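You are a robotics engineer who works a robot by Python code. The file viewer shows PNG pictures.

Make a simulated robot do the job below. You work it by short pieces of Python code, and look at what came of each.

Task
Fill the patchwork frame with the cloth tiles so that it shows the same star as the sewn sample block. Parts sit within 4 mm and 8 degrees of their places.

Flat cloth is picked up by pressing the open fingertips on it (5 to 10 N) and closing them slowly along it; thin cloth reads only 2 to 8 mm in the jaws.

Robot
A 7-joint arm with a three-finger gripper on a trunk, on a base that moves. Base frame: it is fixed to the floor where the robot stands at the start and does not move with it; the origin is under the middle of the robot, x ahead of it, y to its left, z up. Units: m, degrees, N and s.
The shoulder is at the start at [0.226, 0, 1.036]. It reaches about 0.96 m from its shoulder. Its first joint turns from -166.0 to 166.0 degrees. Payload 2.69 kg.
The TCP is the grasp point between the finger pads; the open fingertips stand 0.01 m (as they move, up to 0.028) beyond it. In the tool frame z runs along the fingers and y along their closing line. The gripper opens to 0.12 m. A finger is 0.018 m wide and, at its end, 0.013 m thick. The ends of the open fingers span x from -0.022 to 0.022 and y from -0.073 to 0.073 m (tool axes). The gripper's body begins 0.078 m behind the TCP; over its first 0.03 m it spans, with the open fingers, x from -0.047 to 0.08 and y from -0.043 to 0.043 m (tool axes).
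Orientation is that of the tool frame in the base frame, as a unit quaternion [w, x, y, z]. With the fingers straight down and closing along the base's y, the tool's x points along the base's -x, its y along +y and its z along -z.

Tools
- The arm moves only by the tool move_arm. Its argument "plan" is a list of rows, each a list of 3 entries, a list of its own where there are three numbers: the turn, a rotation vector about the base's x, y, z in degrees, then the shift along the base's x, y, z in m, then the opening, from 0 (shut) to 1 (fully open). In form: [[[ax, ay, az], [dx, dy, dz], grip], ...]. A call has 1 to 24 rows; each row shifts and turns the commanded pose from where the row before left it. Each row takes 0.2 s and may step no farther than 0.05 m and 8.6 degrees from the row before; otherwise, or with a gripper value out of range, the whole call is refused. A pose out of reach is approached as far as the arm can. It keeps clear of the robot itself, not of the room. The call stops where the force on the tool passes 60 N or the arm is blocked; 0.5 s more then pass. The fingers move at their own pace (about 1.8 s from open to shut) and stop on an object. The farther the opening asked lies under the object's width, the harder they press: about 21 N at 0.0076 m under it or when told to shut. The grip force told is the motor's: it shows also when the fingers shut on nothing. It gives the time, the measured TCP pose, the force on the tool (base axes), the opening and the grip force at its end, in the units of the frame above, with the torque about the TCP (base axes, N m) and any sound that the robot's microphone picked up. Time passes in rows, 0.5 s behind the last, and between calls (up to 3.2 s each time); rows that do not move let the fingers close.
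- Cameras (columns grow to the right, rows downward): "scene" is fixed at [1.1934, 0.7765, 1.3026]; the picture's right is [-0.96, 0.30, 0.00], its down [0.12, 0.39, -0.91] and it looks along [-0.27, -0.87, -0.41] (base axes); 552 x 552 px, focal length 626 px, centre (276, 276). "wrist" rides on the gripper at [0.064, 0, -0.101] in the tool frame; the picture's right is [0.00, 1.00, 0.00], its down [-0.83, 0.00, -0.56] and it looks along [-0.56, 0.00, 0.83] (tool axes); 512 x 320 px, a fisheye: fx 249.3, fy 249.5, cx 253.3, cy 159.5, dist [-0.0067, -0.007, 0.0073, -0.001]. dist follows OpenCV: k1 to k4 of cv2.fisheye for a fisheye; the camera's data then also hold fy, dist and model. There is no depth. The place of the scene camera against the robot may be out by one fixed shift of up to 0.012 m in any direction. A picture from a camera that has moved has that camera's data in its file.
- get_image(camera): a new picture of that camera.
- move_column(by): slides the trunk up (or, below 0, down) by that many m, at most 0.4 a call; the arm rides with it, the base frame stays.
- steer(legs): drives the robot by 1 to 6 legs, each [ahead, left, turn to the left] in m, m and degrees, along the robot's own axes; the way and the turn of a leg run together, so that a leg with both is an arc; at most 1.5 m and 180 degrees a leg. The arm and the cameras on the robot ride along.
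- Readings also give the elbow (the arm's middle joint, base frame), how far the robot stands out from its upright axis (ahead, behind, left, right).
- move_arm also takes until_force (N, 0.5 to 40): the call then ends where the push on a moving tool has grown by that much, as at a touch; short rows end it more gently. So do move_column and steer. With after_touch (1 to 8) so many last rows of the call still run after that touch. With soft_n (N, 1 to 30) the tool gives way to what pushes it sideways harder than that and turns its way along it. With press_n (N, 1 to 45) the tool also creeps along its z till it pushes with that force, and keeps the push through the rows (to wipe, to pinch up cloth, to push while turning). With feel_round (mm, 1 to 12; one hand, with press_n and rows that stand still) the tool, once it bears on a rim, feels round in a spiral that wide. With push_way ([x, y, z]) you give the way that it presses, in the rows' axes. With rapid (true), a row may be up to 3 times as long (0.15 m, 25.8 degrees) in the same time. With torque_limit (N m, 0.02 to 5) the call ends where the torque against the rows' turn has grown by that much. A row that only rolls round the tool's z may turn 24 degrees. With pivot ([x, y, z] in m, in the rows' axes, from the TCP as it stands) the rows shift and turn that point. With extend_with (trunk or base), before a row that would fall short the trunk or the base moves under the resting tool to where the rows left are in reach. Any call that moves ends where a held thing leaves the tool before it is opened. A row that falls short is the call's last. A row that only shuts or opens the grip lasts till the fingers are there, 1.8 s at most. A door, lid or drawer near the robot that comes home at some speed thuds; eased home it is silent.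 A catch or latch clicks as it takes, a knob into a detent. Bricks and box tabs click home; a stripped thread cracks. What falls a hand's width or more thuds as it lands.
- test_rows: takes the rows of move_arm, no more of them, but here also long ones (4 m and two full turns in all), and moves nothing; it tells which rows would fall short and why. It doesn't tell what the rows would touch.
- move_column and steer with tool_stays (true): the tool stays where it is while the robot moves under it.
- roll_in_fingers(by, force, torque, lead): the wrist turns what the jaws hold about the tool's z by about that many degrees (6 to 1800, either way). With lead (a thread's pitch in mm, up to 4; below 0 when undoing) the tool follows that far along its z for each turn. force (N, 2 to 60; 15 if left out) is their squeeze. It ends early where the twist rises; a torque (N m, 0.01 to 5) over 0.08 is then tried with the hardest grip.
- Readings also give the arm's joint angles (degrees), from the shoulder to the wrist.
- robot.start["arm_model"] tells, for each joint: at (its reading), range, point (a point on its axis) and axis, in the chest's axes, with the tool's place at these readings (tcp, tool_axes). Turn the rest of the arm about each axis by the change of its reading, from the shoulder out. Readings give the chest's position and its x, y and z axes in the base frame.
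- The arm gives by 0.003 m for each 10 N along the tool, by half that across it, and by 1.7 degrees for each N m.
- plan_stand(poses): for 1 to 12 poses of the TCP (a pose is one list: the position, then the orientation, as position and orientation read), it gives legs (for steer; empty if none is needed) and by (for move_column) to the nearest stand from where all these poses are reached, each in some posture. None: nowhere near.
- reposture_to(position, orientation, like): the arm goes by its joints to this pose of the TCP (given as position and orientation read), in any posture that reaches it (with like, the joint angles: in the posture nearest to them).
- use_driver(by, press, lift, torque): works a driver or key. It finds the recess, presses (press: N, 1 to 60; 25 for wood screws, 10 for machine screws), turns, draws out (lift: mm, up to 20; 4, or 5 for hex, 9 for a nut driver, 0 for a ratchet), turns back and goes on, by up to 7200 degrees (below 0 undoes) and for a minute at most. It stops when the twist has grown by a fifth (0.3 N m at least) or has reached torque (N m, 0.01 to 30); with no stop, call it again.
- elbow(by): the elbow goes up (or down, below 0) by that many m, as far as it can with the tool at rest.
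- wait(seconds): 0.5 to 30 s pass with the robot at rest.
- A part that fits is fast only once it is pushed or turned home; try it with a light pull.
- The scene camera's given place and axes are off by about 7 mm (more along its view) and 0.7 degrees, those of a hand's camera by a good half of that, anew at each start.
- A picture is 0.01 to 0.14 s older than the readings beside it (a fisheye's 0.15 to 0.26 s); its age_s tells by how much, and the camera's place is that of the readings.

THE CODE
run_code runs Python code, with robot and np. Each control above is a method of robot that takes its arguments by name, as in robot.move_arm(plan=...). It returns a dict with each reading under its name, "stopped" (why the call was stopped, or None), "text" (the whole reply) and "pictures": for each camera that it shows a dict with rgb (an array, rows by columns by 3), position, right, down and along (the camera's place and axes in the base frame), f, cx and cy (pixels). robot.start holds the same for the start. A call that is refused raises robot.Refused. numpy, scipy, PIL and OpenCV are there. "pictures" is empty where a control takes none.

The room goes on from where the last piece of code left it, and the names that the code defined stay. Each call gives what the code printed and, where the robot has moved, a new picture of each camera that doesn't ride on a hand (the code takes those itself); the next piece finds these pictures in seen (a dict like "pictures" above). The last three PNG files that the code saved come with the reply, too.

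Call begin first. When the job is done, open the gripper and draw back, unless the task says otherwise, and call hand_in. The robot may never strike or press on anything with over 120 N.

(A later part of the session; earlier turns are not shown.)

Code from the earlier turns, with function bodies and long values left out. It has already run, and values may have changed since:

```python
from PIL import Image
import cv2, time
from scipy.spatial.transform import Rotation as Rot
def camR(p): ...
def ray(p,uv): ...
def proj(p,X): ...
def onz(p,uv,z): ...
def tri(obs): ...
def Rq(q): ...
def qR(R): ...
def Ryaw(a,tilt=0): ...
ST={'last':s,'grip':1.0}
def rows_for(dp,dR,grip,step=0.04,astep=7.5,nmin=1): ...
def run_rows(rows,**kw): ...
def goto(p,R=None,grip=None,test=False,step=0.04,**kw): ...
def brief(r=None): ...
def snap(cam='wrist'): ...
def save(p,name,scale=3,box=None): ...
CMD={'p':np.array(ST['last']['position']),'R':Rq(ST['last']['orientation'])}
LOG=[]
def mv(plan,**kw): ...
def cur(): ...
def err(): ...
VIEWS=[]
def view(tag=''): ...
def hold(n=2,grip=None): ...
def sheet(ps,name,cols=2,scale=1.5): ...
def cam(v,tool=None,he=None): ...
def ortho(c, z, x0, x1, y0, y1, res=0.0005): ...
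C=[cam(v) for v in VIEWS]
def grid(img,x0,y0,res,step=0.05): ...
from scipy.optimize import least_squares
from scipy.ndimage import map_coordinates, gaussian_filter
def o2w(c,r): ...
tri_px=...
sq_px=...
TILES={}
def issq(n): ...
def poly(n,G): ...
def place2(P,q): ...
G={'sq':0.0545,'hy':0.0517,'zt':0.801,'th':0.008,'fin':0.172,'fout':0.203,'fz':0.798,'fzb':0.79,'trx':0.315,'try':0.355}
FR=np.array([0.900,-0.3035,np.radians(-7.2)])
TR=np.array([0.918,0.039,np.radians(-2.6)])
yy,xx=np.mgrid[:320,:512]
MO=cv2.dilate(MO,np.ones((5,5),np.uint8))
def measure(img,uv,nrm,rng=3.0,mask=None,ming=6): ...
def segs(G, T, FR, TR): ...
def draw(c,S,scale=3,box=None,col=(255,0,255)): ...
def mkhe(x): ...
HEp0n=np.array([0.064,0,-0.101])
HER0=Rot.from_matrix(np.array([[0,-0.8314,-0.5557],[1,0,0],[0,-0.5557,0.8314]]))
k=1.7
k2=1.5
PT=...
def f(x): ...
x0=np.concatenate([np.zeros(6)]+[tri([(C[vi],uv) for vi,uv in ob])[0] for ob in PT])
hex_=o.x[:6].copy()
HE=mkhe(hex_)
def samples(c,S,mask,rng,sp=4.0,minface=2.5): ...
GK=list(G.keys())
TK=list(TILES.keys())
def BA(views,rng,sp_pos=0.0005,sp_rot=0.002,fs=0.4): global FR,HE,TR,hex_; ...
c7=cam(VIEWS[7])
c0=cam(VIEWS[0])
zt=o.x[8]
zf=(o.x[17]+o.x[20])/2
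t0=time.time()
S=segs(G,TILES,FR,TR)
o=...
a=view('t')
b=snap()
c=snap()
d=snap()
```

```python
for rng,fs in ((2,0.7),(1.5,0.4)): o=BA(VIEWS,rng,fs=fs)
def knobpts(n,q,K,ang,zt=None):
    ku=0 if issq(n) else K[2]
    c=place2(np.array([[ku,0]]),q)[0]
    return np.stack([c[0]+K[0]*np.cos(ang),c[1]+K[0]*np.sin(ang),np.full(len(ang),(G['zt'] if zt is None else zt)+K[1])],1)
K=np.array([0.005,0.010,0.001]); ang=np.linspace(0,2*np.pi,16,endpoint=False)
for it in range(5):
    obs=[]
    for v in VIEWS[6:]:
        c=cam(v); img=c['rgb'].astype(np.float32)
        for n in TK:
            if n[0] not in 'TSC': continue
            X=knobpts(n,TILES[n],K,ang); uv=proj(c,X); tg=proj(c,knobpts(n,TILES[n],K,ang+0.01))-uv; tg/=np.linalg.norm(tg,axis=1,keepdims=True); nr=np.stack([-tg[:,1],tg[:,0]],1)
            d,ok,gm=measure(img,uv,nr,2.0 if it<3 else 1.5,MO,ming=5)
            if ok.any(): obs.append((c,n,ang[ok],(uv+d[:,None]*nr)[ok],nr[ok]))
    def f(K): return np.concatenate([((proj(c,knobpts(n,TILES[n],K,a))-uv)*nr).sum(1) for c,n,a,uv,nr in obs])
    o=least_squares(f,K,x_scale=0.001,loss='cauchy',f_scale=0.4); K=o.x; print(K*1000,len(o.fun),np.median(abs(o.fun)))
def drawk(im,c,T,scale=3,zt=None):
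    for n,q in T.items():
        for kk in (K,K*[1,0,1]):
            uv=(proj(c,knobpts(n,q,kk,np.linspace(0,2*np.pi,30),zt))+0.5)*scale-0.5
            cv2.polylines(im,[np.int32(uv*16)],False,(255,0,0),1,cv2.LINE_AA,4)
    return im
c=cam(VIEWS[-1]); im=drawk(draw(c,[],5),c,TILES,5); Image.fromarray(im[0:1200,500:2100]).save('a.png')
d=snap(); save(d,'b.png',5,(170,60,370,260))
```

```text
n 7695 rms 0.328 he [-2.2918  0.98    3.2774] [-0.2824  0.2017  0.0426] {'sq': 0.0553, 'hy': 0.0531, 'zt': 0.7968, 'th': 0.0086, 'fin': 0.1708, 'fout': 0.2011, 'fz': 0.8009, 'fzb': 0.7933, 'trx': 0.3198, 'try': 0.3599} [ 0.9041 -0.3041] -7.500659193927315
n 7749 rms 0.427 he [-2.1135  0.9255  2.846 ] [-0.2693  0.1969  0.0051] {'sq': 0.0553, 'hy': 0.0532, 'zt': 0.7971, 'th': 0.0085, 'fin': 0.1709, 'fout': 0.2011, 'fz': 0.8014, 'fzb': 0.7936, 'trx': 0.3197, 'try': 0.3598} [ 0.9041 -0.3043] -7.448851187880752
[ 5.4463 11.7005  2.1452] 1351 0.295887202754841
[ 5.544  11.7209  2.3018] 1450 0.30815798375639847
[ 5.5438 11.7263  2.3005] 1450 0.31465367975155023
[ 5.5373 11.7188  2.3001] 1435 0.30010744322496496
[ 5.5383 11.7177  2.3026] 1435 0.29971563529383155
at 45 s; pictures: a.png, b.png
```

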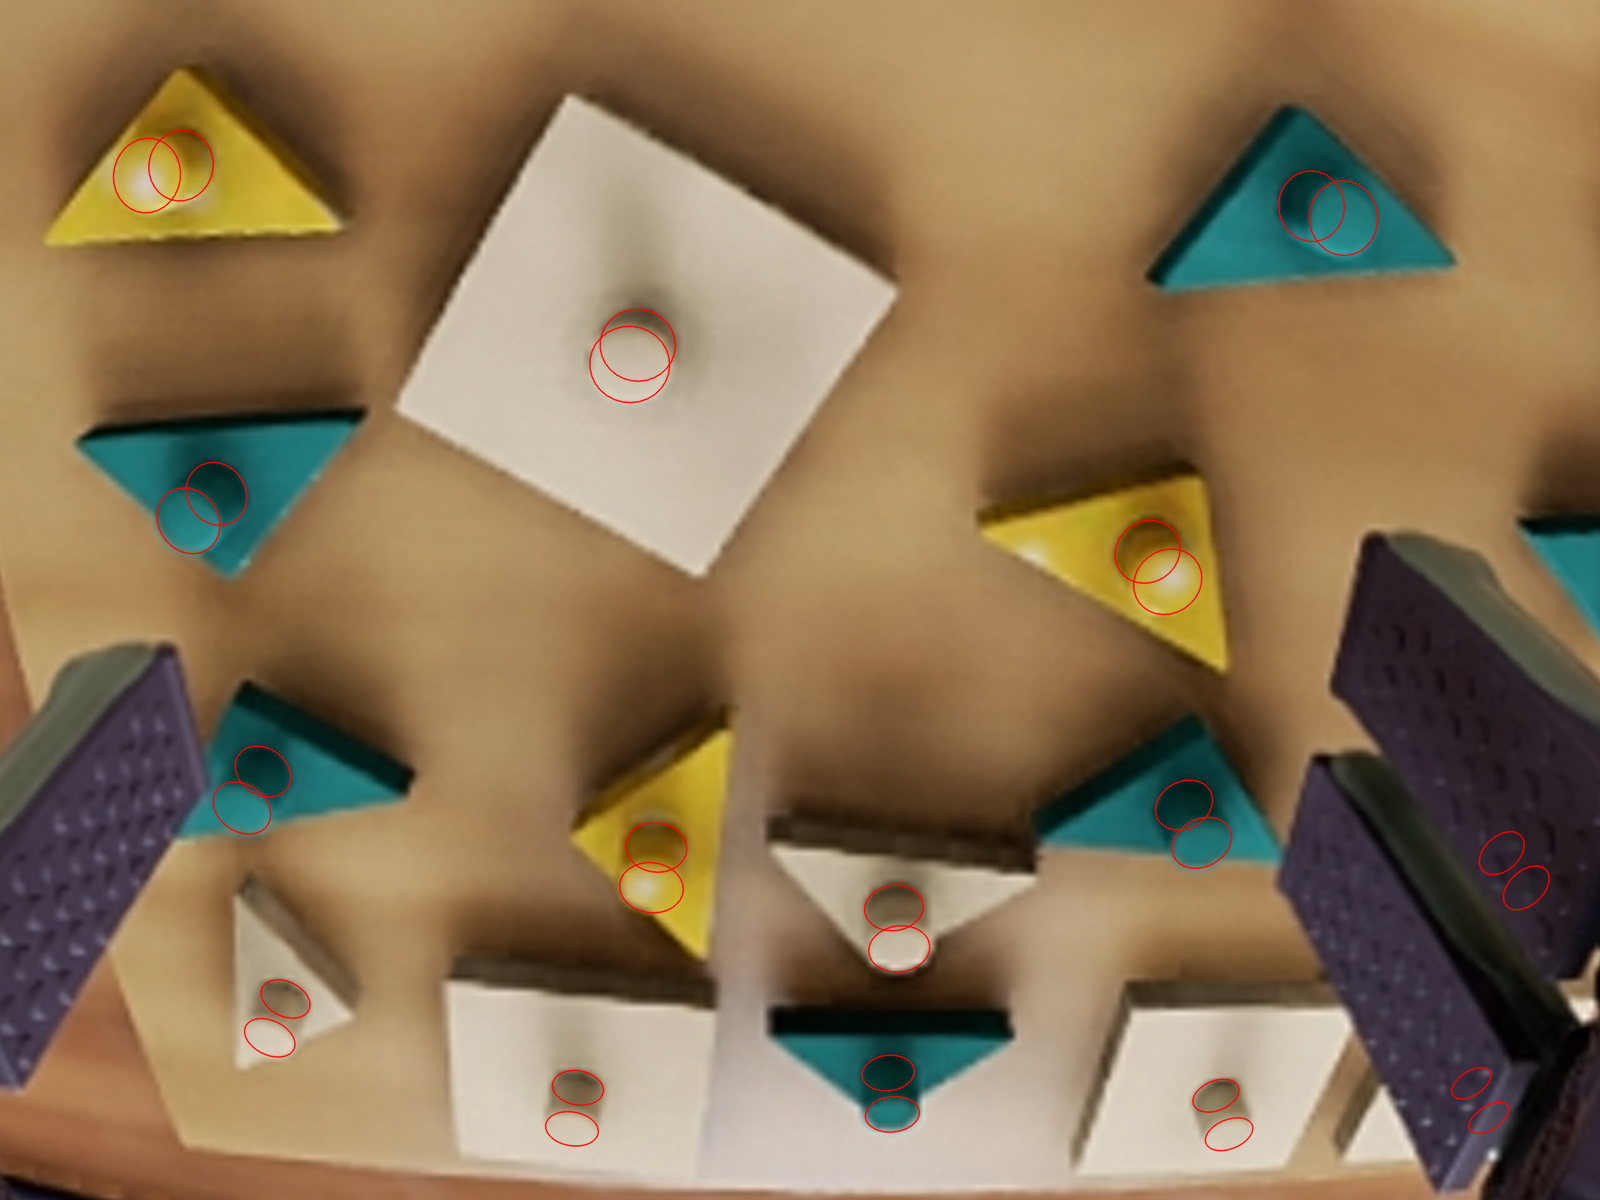

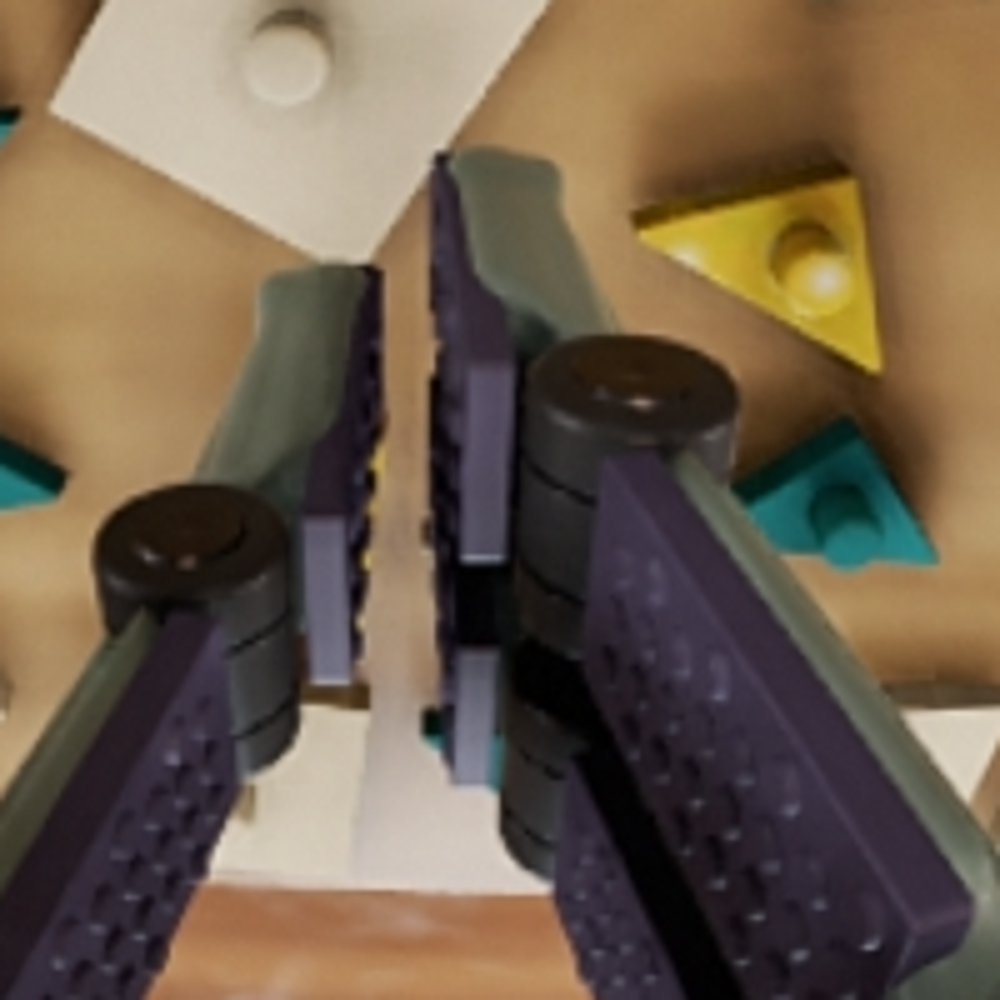

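```python
r=robot.wait(seconds=1); ST['last']=r; brief(); d=snap()
hold(1,grip=0.09); r=robot.wait(seconds=0.5); ST['last']=r; brief(); e=snap()
sheet([d['rgb'][60:260,170:370],e['rgb'][60:260,170:370]],'a.png',scale=4)
goto([0.832,0.035,0.88],Ryaw(0)); goto([0.832,0.035,0.83],Ryaw(0)); hold(); brief(); f_=snap(); save(f_,'b.png')
r=mv([[[0,0,0],[0,0,-0.002],0.09]]*14,until_force=3); print(r['text'])
```

```text
t 45.6 p [0.8982, 0.0008, 0.8799] ypr [-0.2 -0.2  0. ] F [-0.1, 0.2, 0.0] w 0.0002 ff 16.4 J [-78.2, 101.1, 81.9, 125.5, 76.5, 90.0, 131.8] elb [0.6306, 0.2474, 1.1041]
t 46.7 p [0.8982, 0.0008, 0.8799] ypr [-0.2 -0.2  0. ] F [0.2, 0.7, -0.1] w 0.0106 ff 0.0 J [-78.2, 101.1, 81.9, 125.5, 76.5, 90.0, 131.8] elb [0.6306, 0.2474, 1.1041]
t 48.9 p [0.8304, 0.0356, 0.829] ypr [-0.1 -0.2  0.1] F [-0.6, -0.2, -0.3] w 0.0106 ff 0.1 J [-91.4, 96.4, 86.5, 136.5, 83.2, 87.6, 134.7] elb [0.553, 0.2694, 1.0757]
STOPPED: stopped in row 8: the force on the tool changed by as much as was asked; the commanded pose now lies on the row's line, as far along as the tool got
time_s: 51.1
position: [0.8299, 0.0357, 0.8172]
orientation: [0.002, 0.001, 1.0, 0.002]
force: [-0.5, 0.1, -0.1]
wrist_torque: [0.0, 0.02, 0.02]
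width: 0.0106
finger_force: 0.0
joint angles: [-91.5, 95.7, 88.5, 136.8, 85.1, 86.8, 134.6]
elbow: [0.5525, 0.2679, 1.068]
joints allow a turn about the tool's z of: [30.0, -290.0]
trunk travel left (down, up): [-0.609, 0.004]
robot x, y, heading: [0.2999, -0.0862, -0.3]
stands out: [0.582, 0.306, 0.43, 0.306]
chest position: [0.4237, -0.0902, 1.0314]
chest axes: [[1.0, -0.0054, 0.0], [0.0054, 1.0, 0.0], [0.0, 0.0, 1.0]]
stopped in row 8: the force on the tool changed by as much as was asked; the commanded pose now lies on the row's line, as far along as the tool got
at 51 s; pictures: scene, a.png, b.png
```

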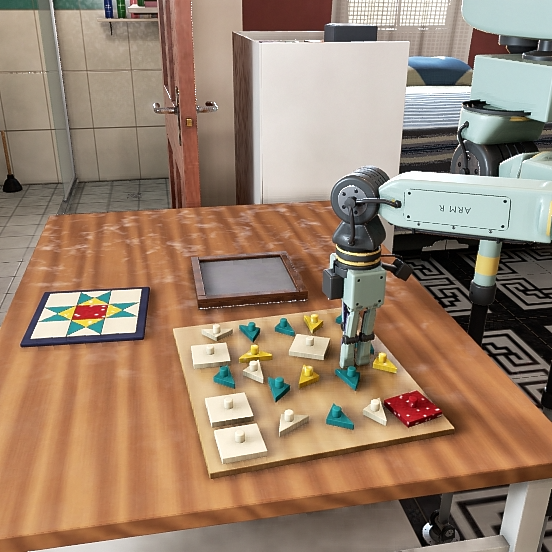

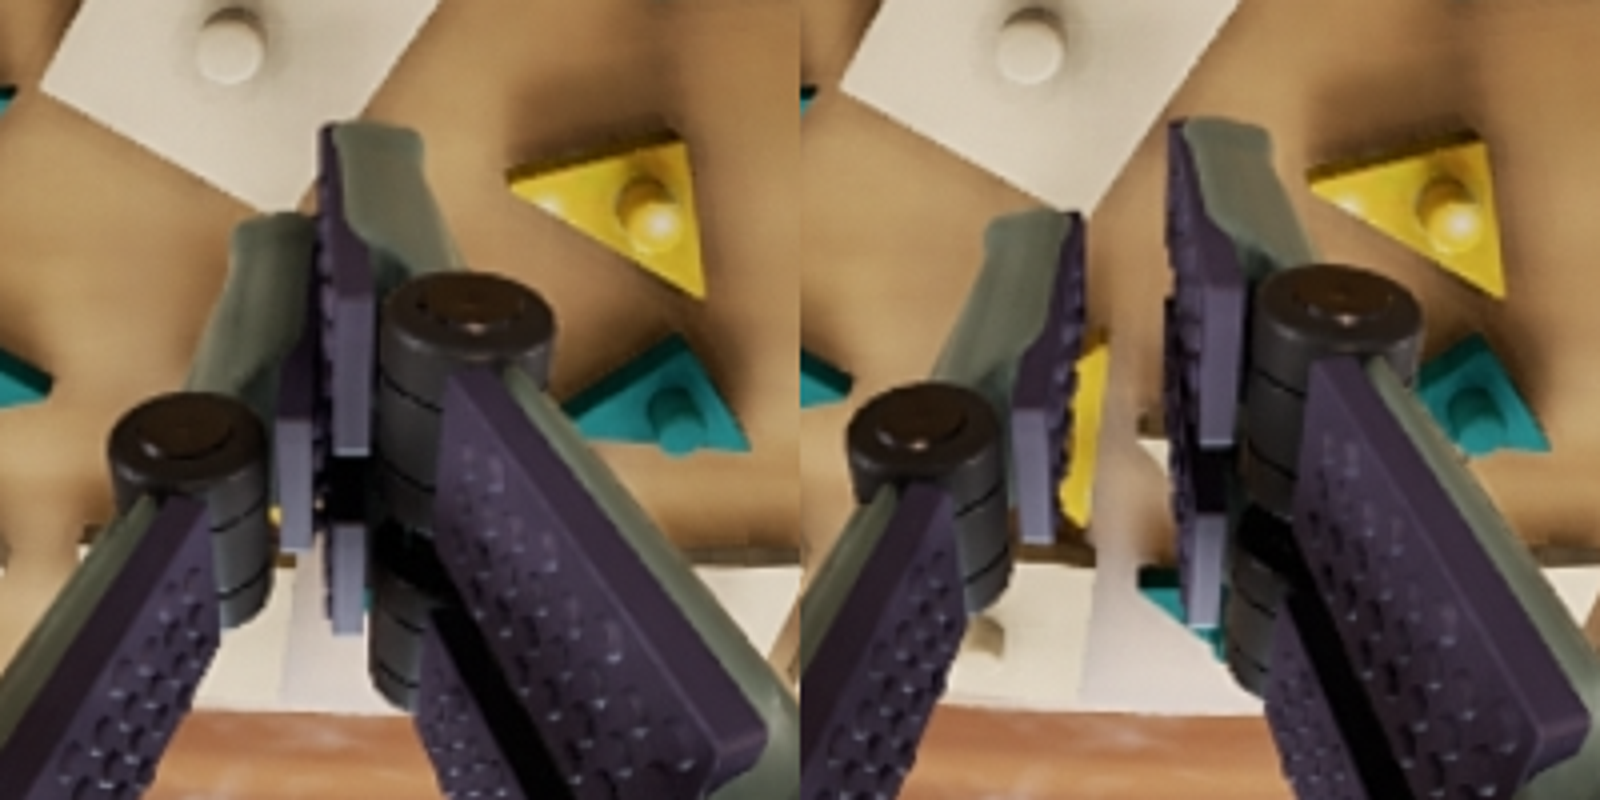

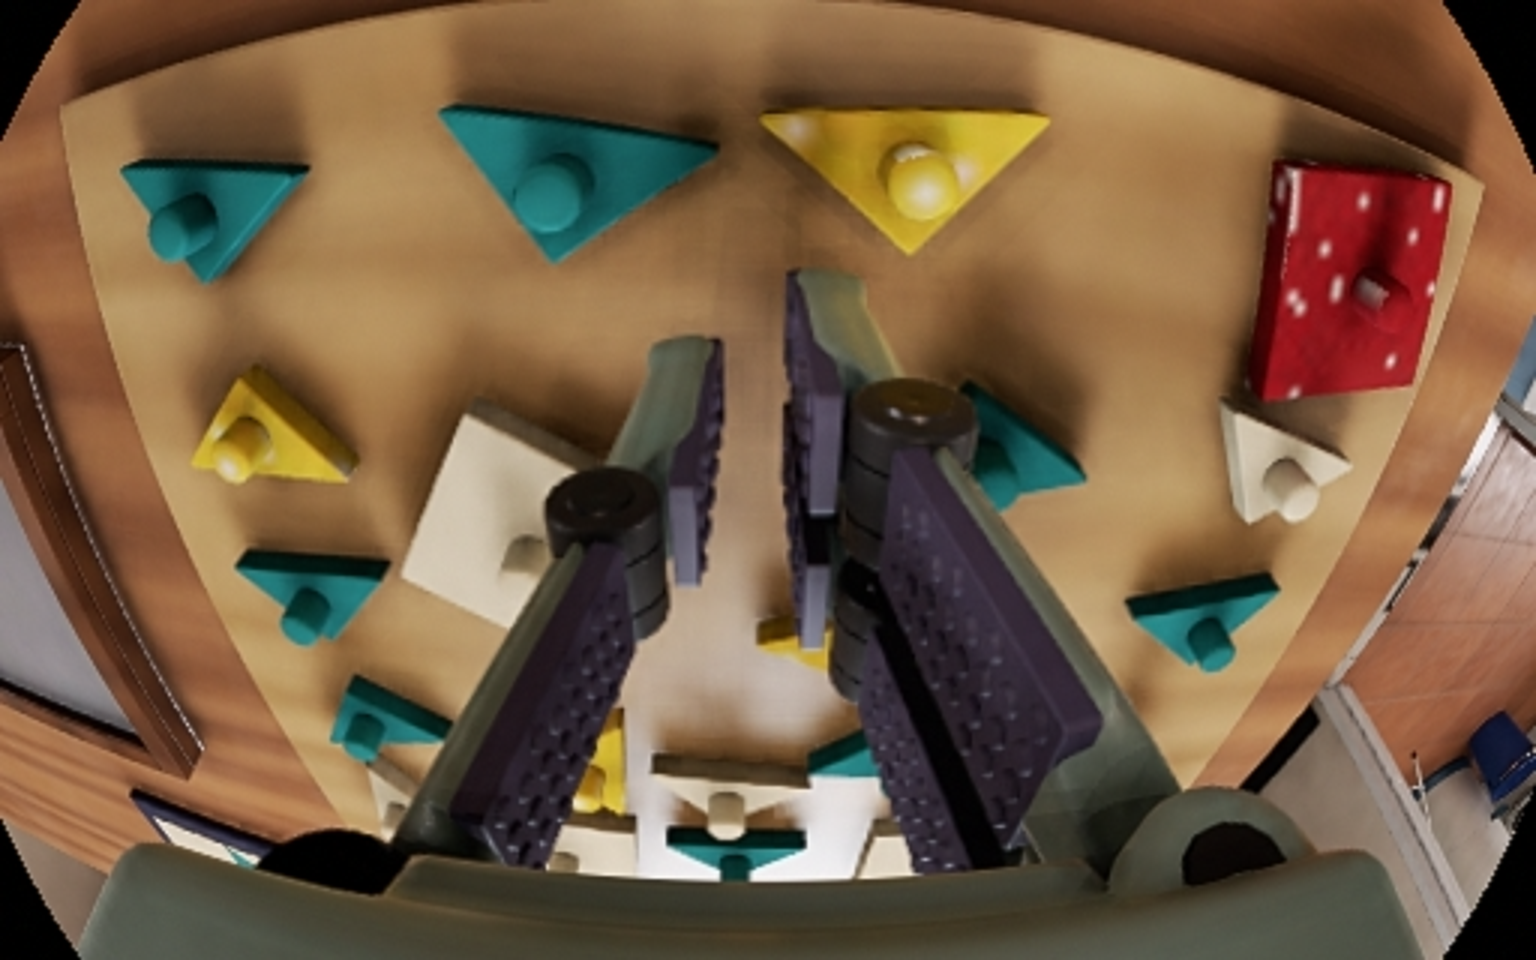

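```python
pc,Rc_,_=LOG[-2]; CMD['p']=np.array([pc[0],pc[1],0.8172]); CMD['R']=Rc_
def mv(plan,**kw):
    r=robot.move_arm(plan=plan,**kw); ST['last']=r; ST['grip']=plan[-1][2]
    tot=np.sum([d for a,d,g in plan],0)
    if r['stopped']:
        print('STOPPED:',r['stopped'][:90])
        if all(np.linalg.norm(a)<1e-6 for a,d,g in plan) and np.linalg.norm(tot)>0 and 'as much as was asked' in r['stopped']:
            u=tot/np.linalg.norm(tot); CMD['p']=CMD['p']+u*(u@(np.array(r['position'])-CMD['p']))
        else:
            CMD['p']=np.array(r['position']); CMD['R']=Rq(r['orientation'])
    else:
        for a,d,g in plan:
            CMD['p']=CMD['p']+np.array(d); CMD['R']=Rot.from_rotvec(a,degrees=True)*CMD['R']
    LOG.append((CMD['p'].copy(),CMD['R'],r))
    return r
def wait(t=0.5):
    r=robot.wait(seconds=t); ST['last']=r; return r
def look(tag='',mask=None,w=0.5):
    if w: wait(w)
    p=robot.get_image(camera='wrist')['pictures']['wrist']
    p['cmd']=(CMD['p'].copy(),CMD['R']); p['read']=ST['last']; p['tag']=tag
    if mask is not None: p['mask']=mask
    return p
def mkmask(polys,k=3):
    M=np.zeros((320,512),np.uint8)
    for pl in polys: cv2.fillPoly(M,[np.int32(np.round(np.array(pl)/3))],1)
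    M|=(np.hypot(xx-253.3,yy-159.5)>255).astype(np.uint8)
    return cv2.dilate(M,np.ones((k,k),np.uint8))
BODY=[(70,960),(125,840),(255,850),(290,825),(400,835),(780,875),(1090,855),(1130,810),(1200,780),(1290,805),(1320,845),(1390,850),(1435,960)]
LF=np.array([(650,345),(690,333),(724,336),(725,470),(702,585),(672,590),(667,620),(637,645),(545,870),(385,850),(555,555),(543,505),(560,478),(606,462)])
RF=np.array([(785,268),(864,275),(900,375),(955,385),(980,420),(975,465),(1190,795),(1120,870),(910,875),(858,705),(832,685),(830,650),(798,650),(782,540)])
M11=mkmask([BODY,LF,RF]); M25=mkmask([BODY,LF+[-37,0],LF+[-55,0],RF+[37,0],RF+[55,0]])
def rob(e,fs): return np.sign(e)*np.sqrt(np.log1p((e/fs)**2))*0.7
def localize(v,S,mask,sched=((3,1),(2,0.5),(1.5,0.4)),sp=0.001,sr=0.003,sampler=None):
    d=v.get('dx',np.zeros(6)); A=np.array([s_[1] for s_ in S]); B=np.array([s_[2] for s_ in S])
    tool=lambda d:(v['cmd'][0]+d[:3],Rot.from_rotvec(d[3:])*v['cmd'][1])
    for rng,fs in sched:
        j,t,uv,nr,gm=(sampler or samples)(cam(v,tool(d)),S,mask,rng); X=A[j]+t[:,None]*(B[j]-A[j])
        ef=lambda d:((proj(cam(v,tool(d)),X)-uv)*nr).sum(1)
        o=least_squares(lambda d:np.concatenate([rob(ef(d),fs),d[:3]/sp,d[3:]/sr]),d,x_scale=0.001); d=o.x
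    v['dx']=d; v['fit']=tool(d); e=ef(d)
    return dict(d=np.round(d[:3]*1000,2),r=np.round(np.degrees(d[3:]),2),n=len(e),med=np.median(abs(e)).round(2))
vt=look('touch',M11); S=segs(G,TILES,FR,TR); print(localize(vt,S,M11),vt['fit'][0]); brief()
f_['cmd']=(np.array([0.832,0.035,0.83]),Rc_); f_['mask']=M11; f_['read']=LOG[-2][2]; print(localize(f_,S,M11))
Image.fromarray(draw(cam(vt),S)).save('a.png')
goto([0.832,0.035,0.87]); brief()
```

```text
{'d': array([-0.95,  0.73, -0.43]), 'r': array([-0.01, -0.18, -0.16]), 'n': 678, 'med': np.float64(0.24)} [0.8311 0.0357 0.8168]
t 51.6 p [0.8299, 0.0357, 0.8173] ypr [-0.1 -0.2  0.1] F [0.5, -0.2, -0.6] w 0.0106 ff 0.1 J [-91.5, 95.7, 88.5, 136.8, 85.2, 86.8, 134.6] elb [0.5525, 0.2679, 1.068]
{'d': array([ 0.08, -0.04, -0.93]), 'r': array([-0.02, -0.19, -0.14]), 'n': 699, 'med': np.float64(0.22)}
t 52.5 p [0.8301, 0.0356, 0.8695] ypr [-0.1 -0.2  0.2] F [0.8, 0.7, -0.1] w 0.0106 ff 0.0 J [-92.0, 99.0, 80.2, 135.7, 76.9, 90.2, 135.4] elb [0.5484, 0.2648, 1.0965]
at 53 s; pictures: scene, a.png
```

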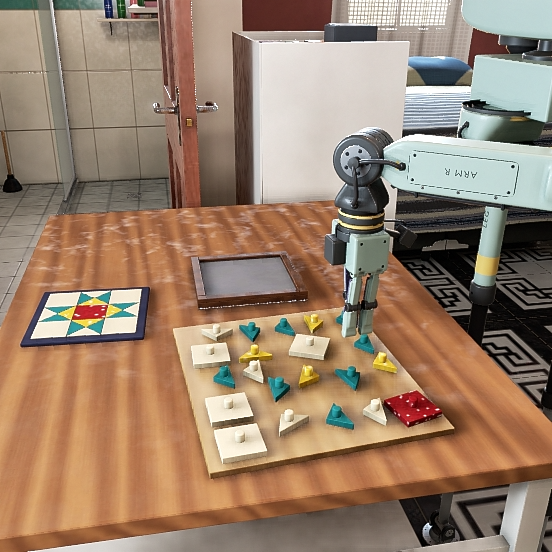

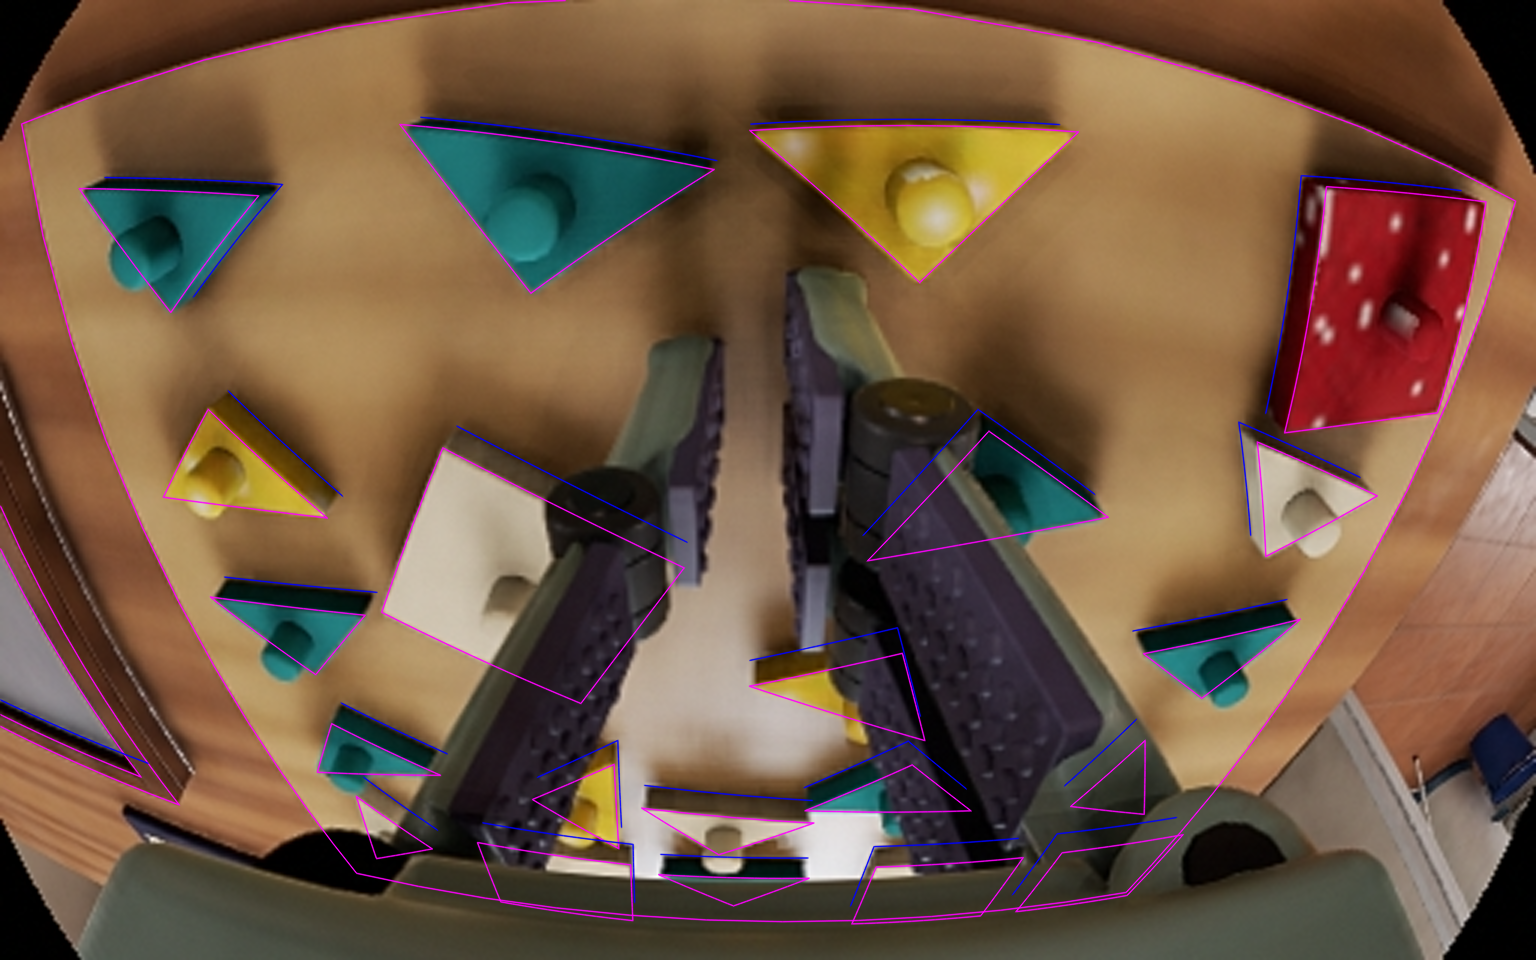

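```python
def toolcam(v=None):
    return cam(v or VIEWS[0],(np.zeros(3),Rot.identity()))
tc=toolcam()
print('finger corners (tool)',onz(tc,np.array([(724,338),(650,348),(786,270),(864,277)])/3-0.33,0.028)*1000)
VIEWS+= [vt,f_]
def safe_goto(p,R,**kw):
    tt=goto(p,R,test=True)
    if 'every row' not in tt: print('NO',p,tt); return None
    return goto(p,R,**kw)
fc=FR[:2]; fa=np.degrees(FR[2])
def fw(l): return place2(np.atleast_2d(l),FR)[0]
new=[]
safe_goto([*fw([0.0,0]),0.87],Ryaw(fa)); new.append(look('f',M11)); brief()
goto([*fw([0.0,0]),0.83],Ryaw(fa)); new.append(look('f',M11)); brief()
r=mv([[[0,0,0],[0,0,-0.001],0.09]]*14,until_force=2.5); brief(); vf=look('ftouch',M11); new.append(vf)
goto([*fw([0.0,0]),0.86],Ryaw(fa))
for l,y in (([0.0,0.0],90),([0,0],180),([0.0,0.03],135)):
    if safe_goto([*fw(l),0.86],Ryaw(fa+y)): new.append(look('f',M11)); brief()
S=segs(G,TILES,FR,TR)
for v in new: print(localize(v,S,M11),v['fit'][0])
sheet([draw(cam(v),S,2) for v in new],'a.png',scale=0.9)
```

```text
finger corners (tool) [[  7.851   -5.3439  28.    ]
 [  6.0117 -19.103   28.    ]
 [ 20.9576   5.7666  28.    ]
 [ 19.8891  19.6088  28.    ]]
t 55.4 p [0.8996, -0.3032, 0.8704] ypr [-7.3 -0.1 -0.2] F [0.3, 0.0, 0.9] w 0.0106 ff 0.1 J [-30.7, 105.0, 87.7, 116.8, 75.7, 85.1, 101.1] elb [0.8424, 0.0539, 1.1275]
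t 56.7 p [0.9004, -0.3027, 0.8312] ypr [-7.3 -0.1 -0.2] F [1.4, -0.1, -0.1] w 0.0106 ff 0.0 J [-30.1, 102.4, 92.2, 117.8, 80.1, 82.2, 100.2] elb [0.8495, 0.0518, 1.1096]
STOPPED: stopped in row 8: the force on the tool changed by as much as was asked; the commanded pos
t 58.9 p [0.9018, -0.3038, 0.8242] ypr [-7.3 -0.1 -0.2] F [0.3, 0.4, 0.6] w 0.0106 ff 0.0 J [-29.9, 101.9, 93.1, 117.7, 81.0, 81.6, 100.1] elb [0.8493, 0.055, 1.1023]
t 63.6 p [0.9024, -0.3039, 0.8596] ypr [82.5 -0.3  0. ] F [0.5, 0.7, 0.1] w 0.0106 ff 0.0 J [-30.0, 109.8, 92.4, 116.7, 73.3, 79.4, 12.5] elb [0.8405, 0.0467, 1.1512]
t 66.8 p [0.9028, -0.3043, 0.8596] ypr [172.4  -0.3   0. ] F [-0.7, 0.1, -0.1] w 0.0106 ff 0.1 J [-30.1, 108.0, 91.4, 116.4, 74.1, 80.9, -77.5] elb [0.8385, 0.0501, 1.1428]
t 69.1 p [0.9056, -0.2752, 0.8592] ypr [127.5  -0.2   0.2] F [0.7, 0.0, 0.1] w 0.0106 ff 0.1 J [-35.0, 104.0, 88.5, 118.5, 76.7, 84.6, -31.0] elb [0.8339, 0.0804, 1.1216]
{'d': array([-3.45,  0.93,  0.21]), 'r': array([-0.27, -0.08,  0.16]), 'n': 526, 'med': np.float64(0.24)} [ 0.9007 -0.3034  0.8702]
{'d': array([-3.16,  0.73,  0.36]), 'r': array([-0.19, -0.05,  0.2 ]), 'n': 521, 'med': np.float64(0.18)} [ 0.901  -0.3036  0.8304]
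{'d': array([-2.71,  0.22, -1.66]), 'r': array([-0.14, -0.06,  0.2 ]), 'n': 530, 'med': np.float64(0.24)} [ 0.9014 -0.3041  0.8225]
{'d': array([-1.78, -0.26, -0.85]), 'r': array([ 0.07, -0.11,  0.08]), 'n': 430, 'med': np.float64(0.28)} [ 0.9023 -0.3046  0.8592]
{'d': array([-0.57, -0.74, -1.11]), 'r': array([-0.01,  0.14,  0.07]), 'n': 540, 'med': np.float64(0.25)} [ 0.9036 -0.305   0.8589]
{'d': array([-1.83, -0.83, -1.71]), 'r': array([-0.1 ,  0.01, -0.04]), 'n': 602, 'med': np.float64(0.3)} [ 0.9062 -0.2754  0.8583]
at 69 s; pictures: scene, a.png
```

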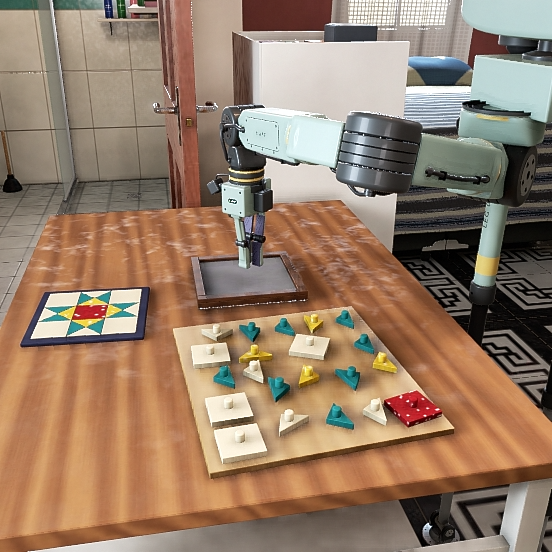

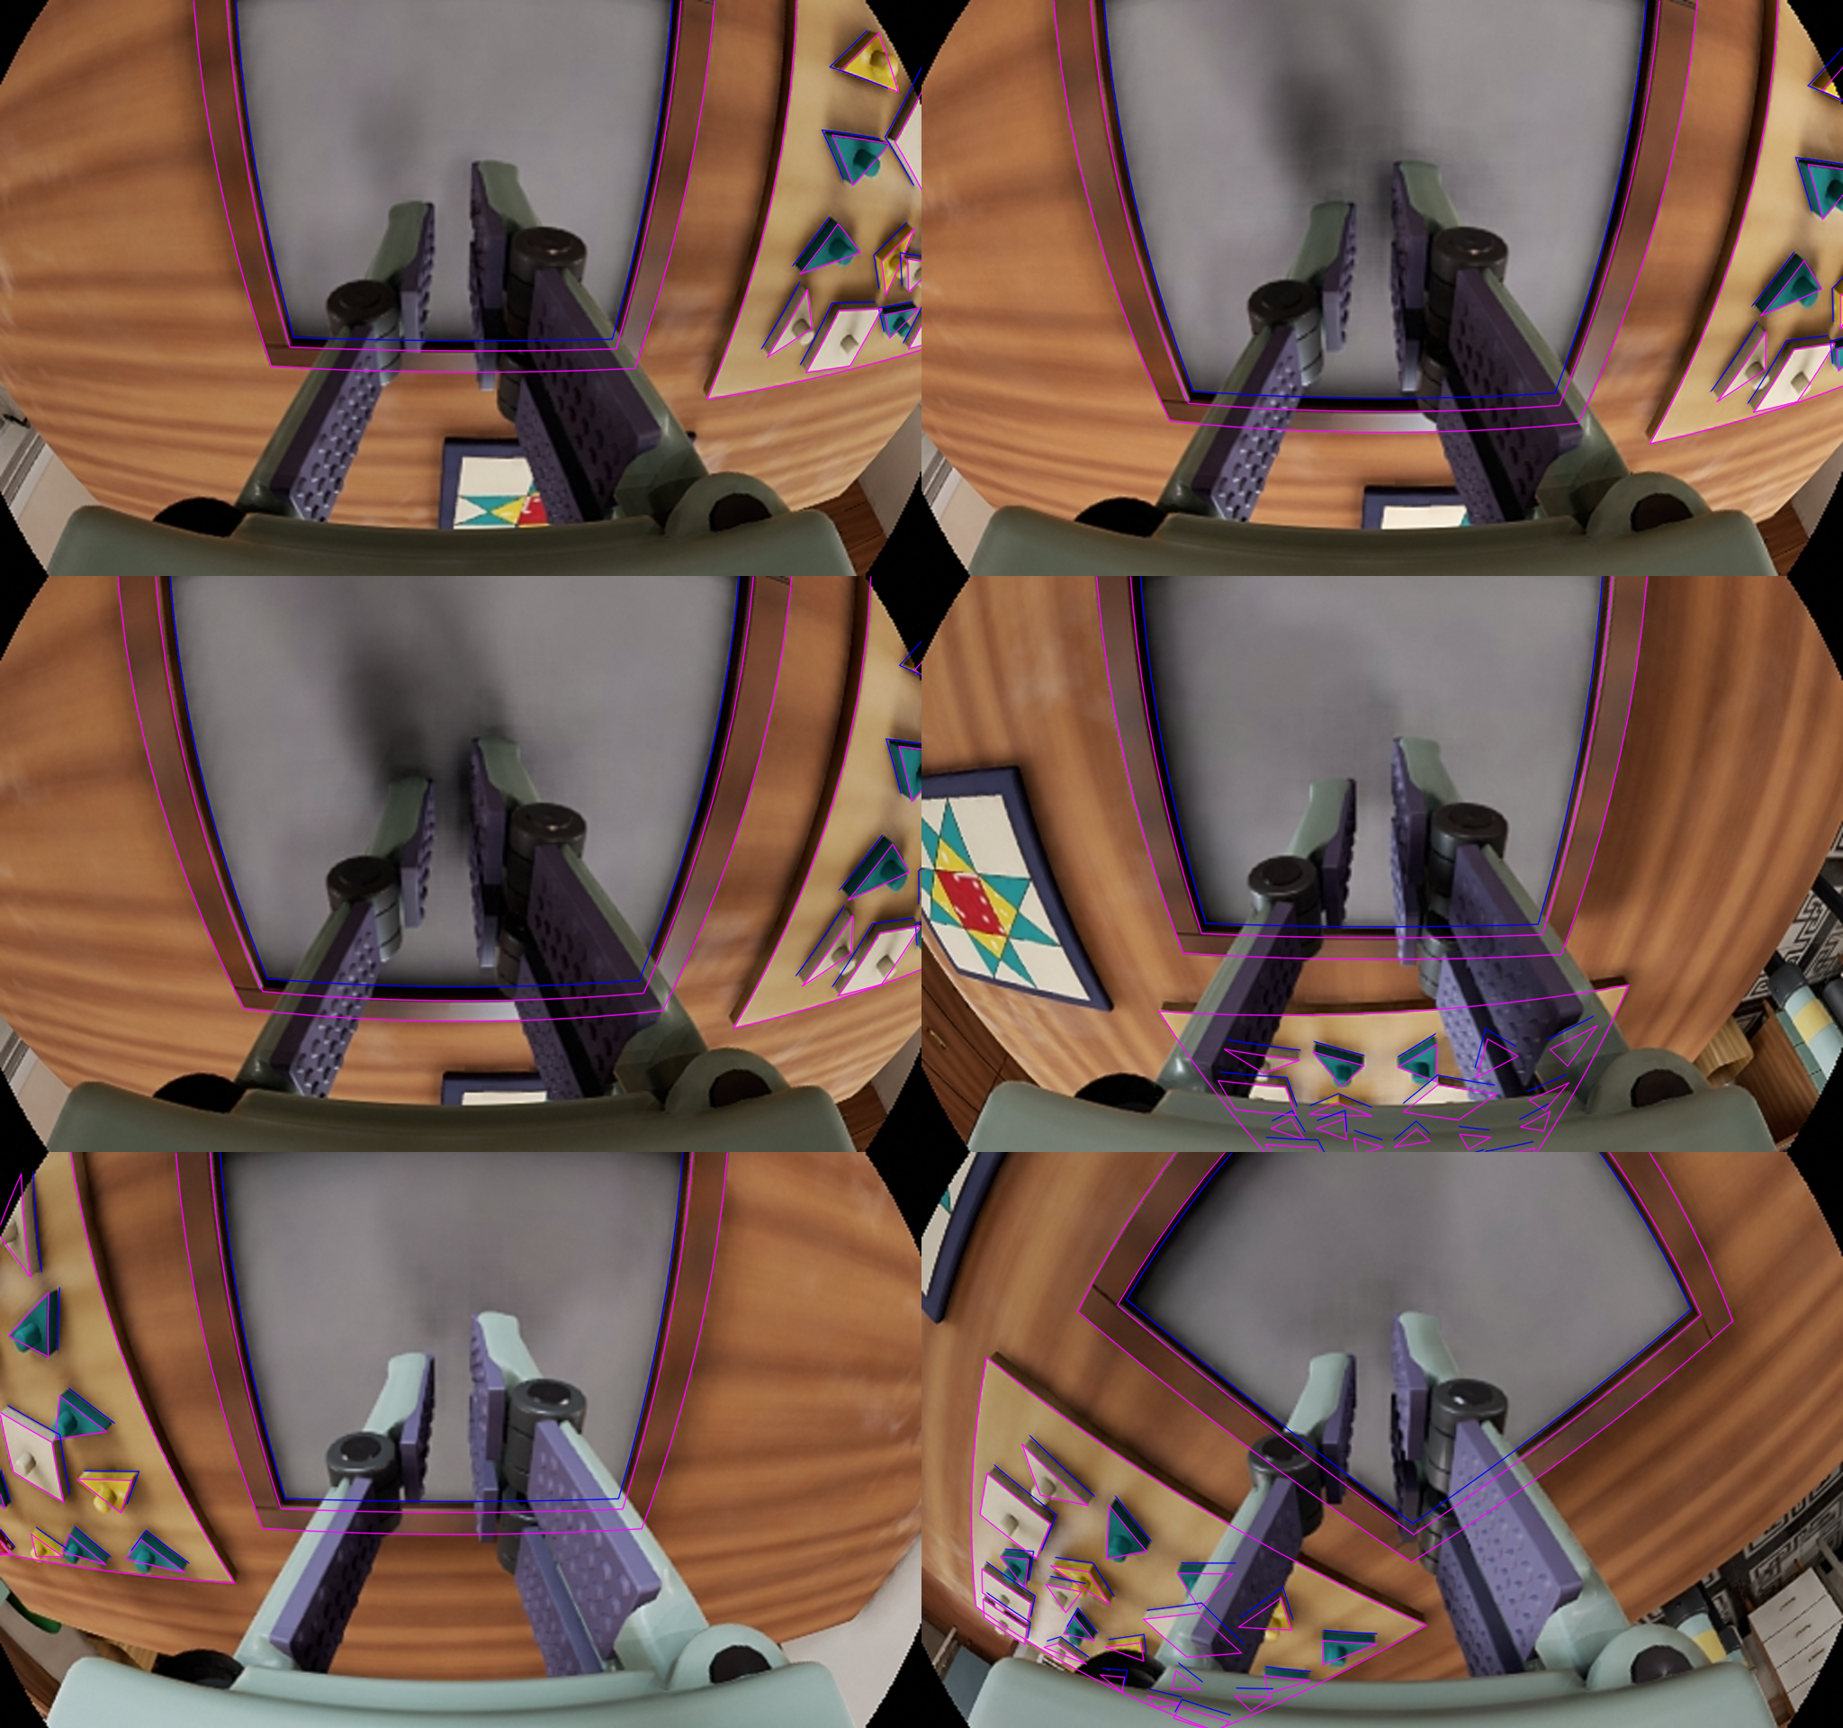

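```python
VIEWS+=new
def reprior(v):
    rp=np.array(v['read']['position']); rR=Rq(v['read']['orientation'])
    if 'cmd0' not in v: v['cmd0']=v['cmd']
    cR=v['cmd0'][1]
    Rm=Rot.from_rotvec(0.7*(rR*cR.inv()).as_rotvec())*cR
    v['cmd']=(rp,Rm)
    if 'fit' in v: v['dx']=np.concatenate([v['fit'][0]-rp,(v['fit'][1]*Rm.inv()).as_rotvec()])
for v in VIEWS: reprior(v)
for rng,fs in ((2,0.6),(1.5,0.4),(1.5,0.4)): o=BA(VIEWS,rng,sp_pos=0.0006,sp_rot=0.002,fs=fs)
for v in VIEWS: print(v['tag'],np.round(v['dx'][:3]*1000,2),np.round(np.degrees(v['dx'][3:]),2),v['fit'][0])
tc=toolcam()
print('finger corners (tool)',onz(tc,np.array([(724,338),(650,348),(786,270),(864,277)])/3-0.33,0.028)*1000)
S=segs(G,TILES,FR,TR)
v=new[-1]
Image.fromarray(np.hstack([draw(cam(v),[],8,(80,30,180,130)),draw(cam(v),S,8,(80,30,180,130))])).save('a.png')
v=new[2]
Image.fromarray(np.hstack([draw(cam(v),[],8,(100,150,200,250)),draw(cam(v),S,8,(100,150,200,250))])).save('b.png')
```

```text
n 12366 rms 0.385 he [-1.9992  1.081   3.0707] [-0.2039  0.2182 -0.1449] {'sq': 0.0551, 'hy': 0.0529, 'zt': 0.7973, 'th': 0.0086, 'fin': 0.1698, 'fout': 0.2018, 'fz': 0.8011, 'fzb': 0.7947, 'trx': 0.3198, 'try': 0.3596} [ 0.9039 -0.3041] -7.361548612749086
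n 12293 rms 0.431 he [-2.0406  1.0026  3.6428] [-0.2009  0.2207 -0.1584] {'sq': 0.0552, 'hy': 0.053, 'zt': 0.7966, 'th': 0.0086, 'fin': 0.1691, 'fout': 0.2021, 'fz': 0.8003, 'fzb': 0.7946, 'trx': 0.3197, 'try': 0.3596} [ 0.9039 -0.3042] -7.3623683514707725
n 12122 rms 0.412 he [-2.0545  1.0016  3.7742] [-0.2027  0.2213 -0.1553] {'sq': 0.0552, 'hy': 0.053, 'zt': 0.7965, 'th': 0.0086, 'fin': 0.1691, 'fout': 0.2021, 'fz': 0.8001, 'fzb': 0.7945, 'trx': 0.3197, 'try': 0.3596} [ 0.9039 -0.3042] -7.356083157779475
f [-0.34  0.48  0.04] [-0.13 -0.08 -0.07] [ 0.8506 -0.3311  0.9843]
f [-0.43  0.26 -0.1 ] [-0.06 -0.16 -0.08] [ 0.8611 -0.3184  0.8988]
f [0.16 0.01 0.86] [-0.02 -0.02  0.07] [ 0.8987 -0.3588  0.9188]
f [-0.99  0.42 -0.16] [-0.06  0.09 -0.01] [ 0.8988 -0.3395  0.9187]
f [-0.46  0.02 -0.1 ] [-0.17 -0.12 -0.04] [ 0.8772 -0.2788  0.9177]
f [-0.48  0.92 -0.02] [0.07 0.03 0.09] [ 1.019  -0.2794  0.9777]
t [ 0.38 -0.21 -0.16] [-0.04  0.07  0.02] [ 0.8978 -0.0802  0.9674]
t [-0.61  0.15  0.76] [0.01 0.11 0.02] [0.8785 0.0393 0.9984]
t [ 0.65  0.07 -0.04] [-0.03  0.04 -0.05] [0.8786 0.1223 0.9188]
t [-0.68  1.23  0.28] [-0.06  0.09 -0.03] [0.9788 0.1205 0.9156]
t [-0.34  0.11 -0.17] [0.02 0.13 0.01] [ 0.9797 -0.0388  0.9172]
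t [ 0.86 -0.7   0.04] [ 0.04  0.02 -0.04] [ 0.848  -0.0393  0.9173]
t [ 0.29 -0.01  1.12] [-0.02  0.2   0.01] [0.9187 0.0208 0.9572]
t [-0.51 -0.69  0.24] [ 0.01 -0.04 -0.1 ] [0.8982 0.0005 0.8799]
touch [ 0.23 -0.06 -0.2 ] [-0.04 -0.04 -0.11] [0.8301 0.0356 0.8171]
Traceback (most recent call last):
  File "code20", line 12, in <module>
    for v in VIEWS: print(v['tag'],np.round(v['dx'][:3]*1000,2),np.round(np.degrees(v['dx'][3:]),2),v['fit'][0])
                          ~^^^^^^^
KeyError: 'tag'
at 69 s; pictures: none, as the robot has not moved
```

```python
for v in VIEWS[15:]: print(v.get('tag'),np.round(v['dx'][:3]*1000,2),np.round(np.degrees(v['dx'][3:]),2),v['fit'][0])
tc=toolcam()
print('finger corners (tool)',onz(tc,np.array([(724,338),(650,348),(786,270),(864,277)])/3-0.33,0.028)*1000)
S=segs(G,TILES,FR,TR)
v=new[-1]
Image.fromarray(np.hstack([draw(cam(v),[],8,(80,30,180,130)),draw(cam(v),S,8,(80,30,180,130))])).save('a.png')
v=new[2]
Image.fromarray(np.hstack([draw(cam(v),[],8,(100,150,200,250)),draw(cam(v),S,8,(100,150,200,250))])).save('b.png')
v=VIEWS[1]
Image.fromarray(np.hstack([draw(cam(v),[],8,(150,20,250,120)),draw(cam(v),S,8,(150,20,250,120))])).save('c.png')
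```

```text
None [ 0.78 -0.73  0.39] [-0.05 -0.06 -0.1 ] [0.8312 0.0349 0.8294]
f [ 0.96 -0.13  0.11] [-0.07 -0.12  0.09] [ 0.9006 -0.3033  0.8705]
f [ 0.39 -0.72 -0.31] [-0.05 -0.05  0.12] [ 0.9008 -0.3034  0.8309]
ftouch [-0.28 -0.13 -1.09] [-0.02 -0.02  0.14] [ 0.9015 -0.3039  0.8231]
f [ 0.05 -0.28 -0.25] [-0.04  0.02  0.04] [ 0.9025 -0.3042  0.8593]
f [-0.02 -0.35 -0.51] [-0.08  0.    0.07] [ 0.9028 -0.3046  0.8591]
f [ 0.39  0.35 -0.71] [-0.08 -0.02 -0.  ] [ 0.906  -0.2748  0.8585]
finger corners (tool) [[  8.4598  -5.2332  28.    ]
 [  6.5935 -18.8827  28.    ]
 [ 21.492    5.7574  28.    ]
 [ 20.4729  19.492   28.    ]]
at 69 s; pictures: a.png, b.png, c.png
```

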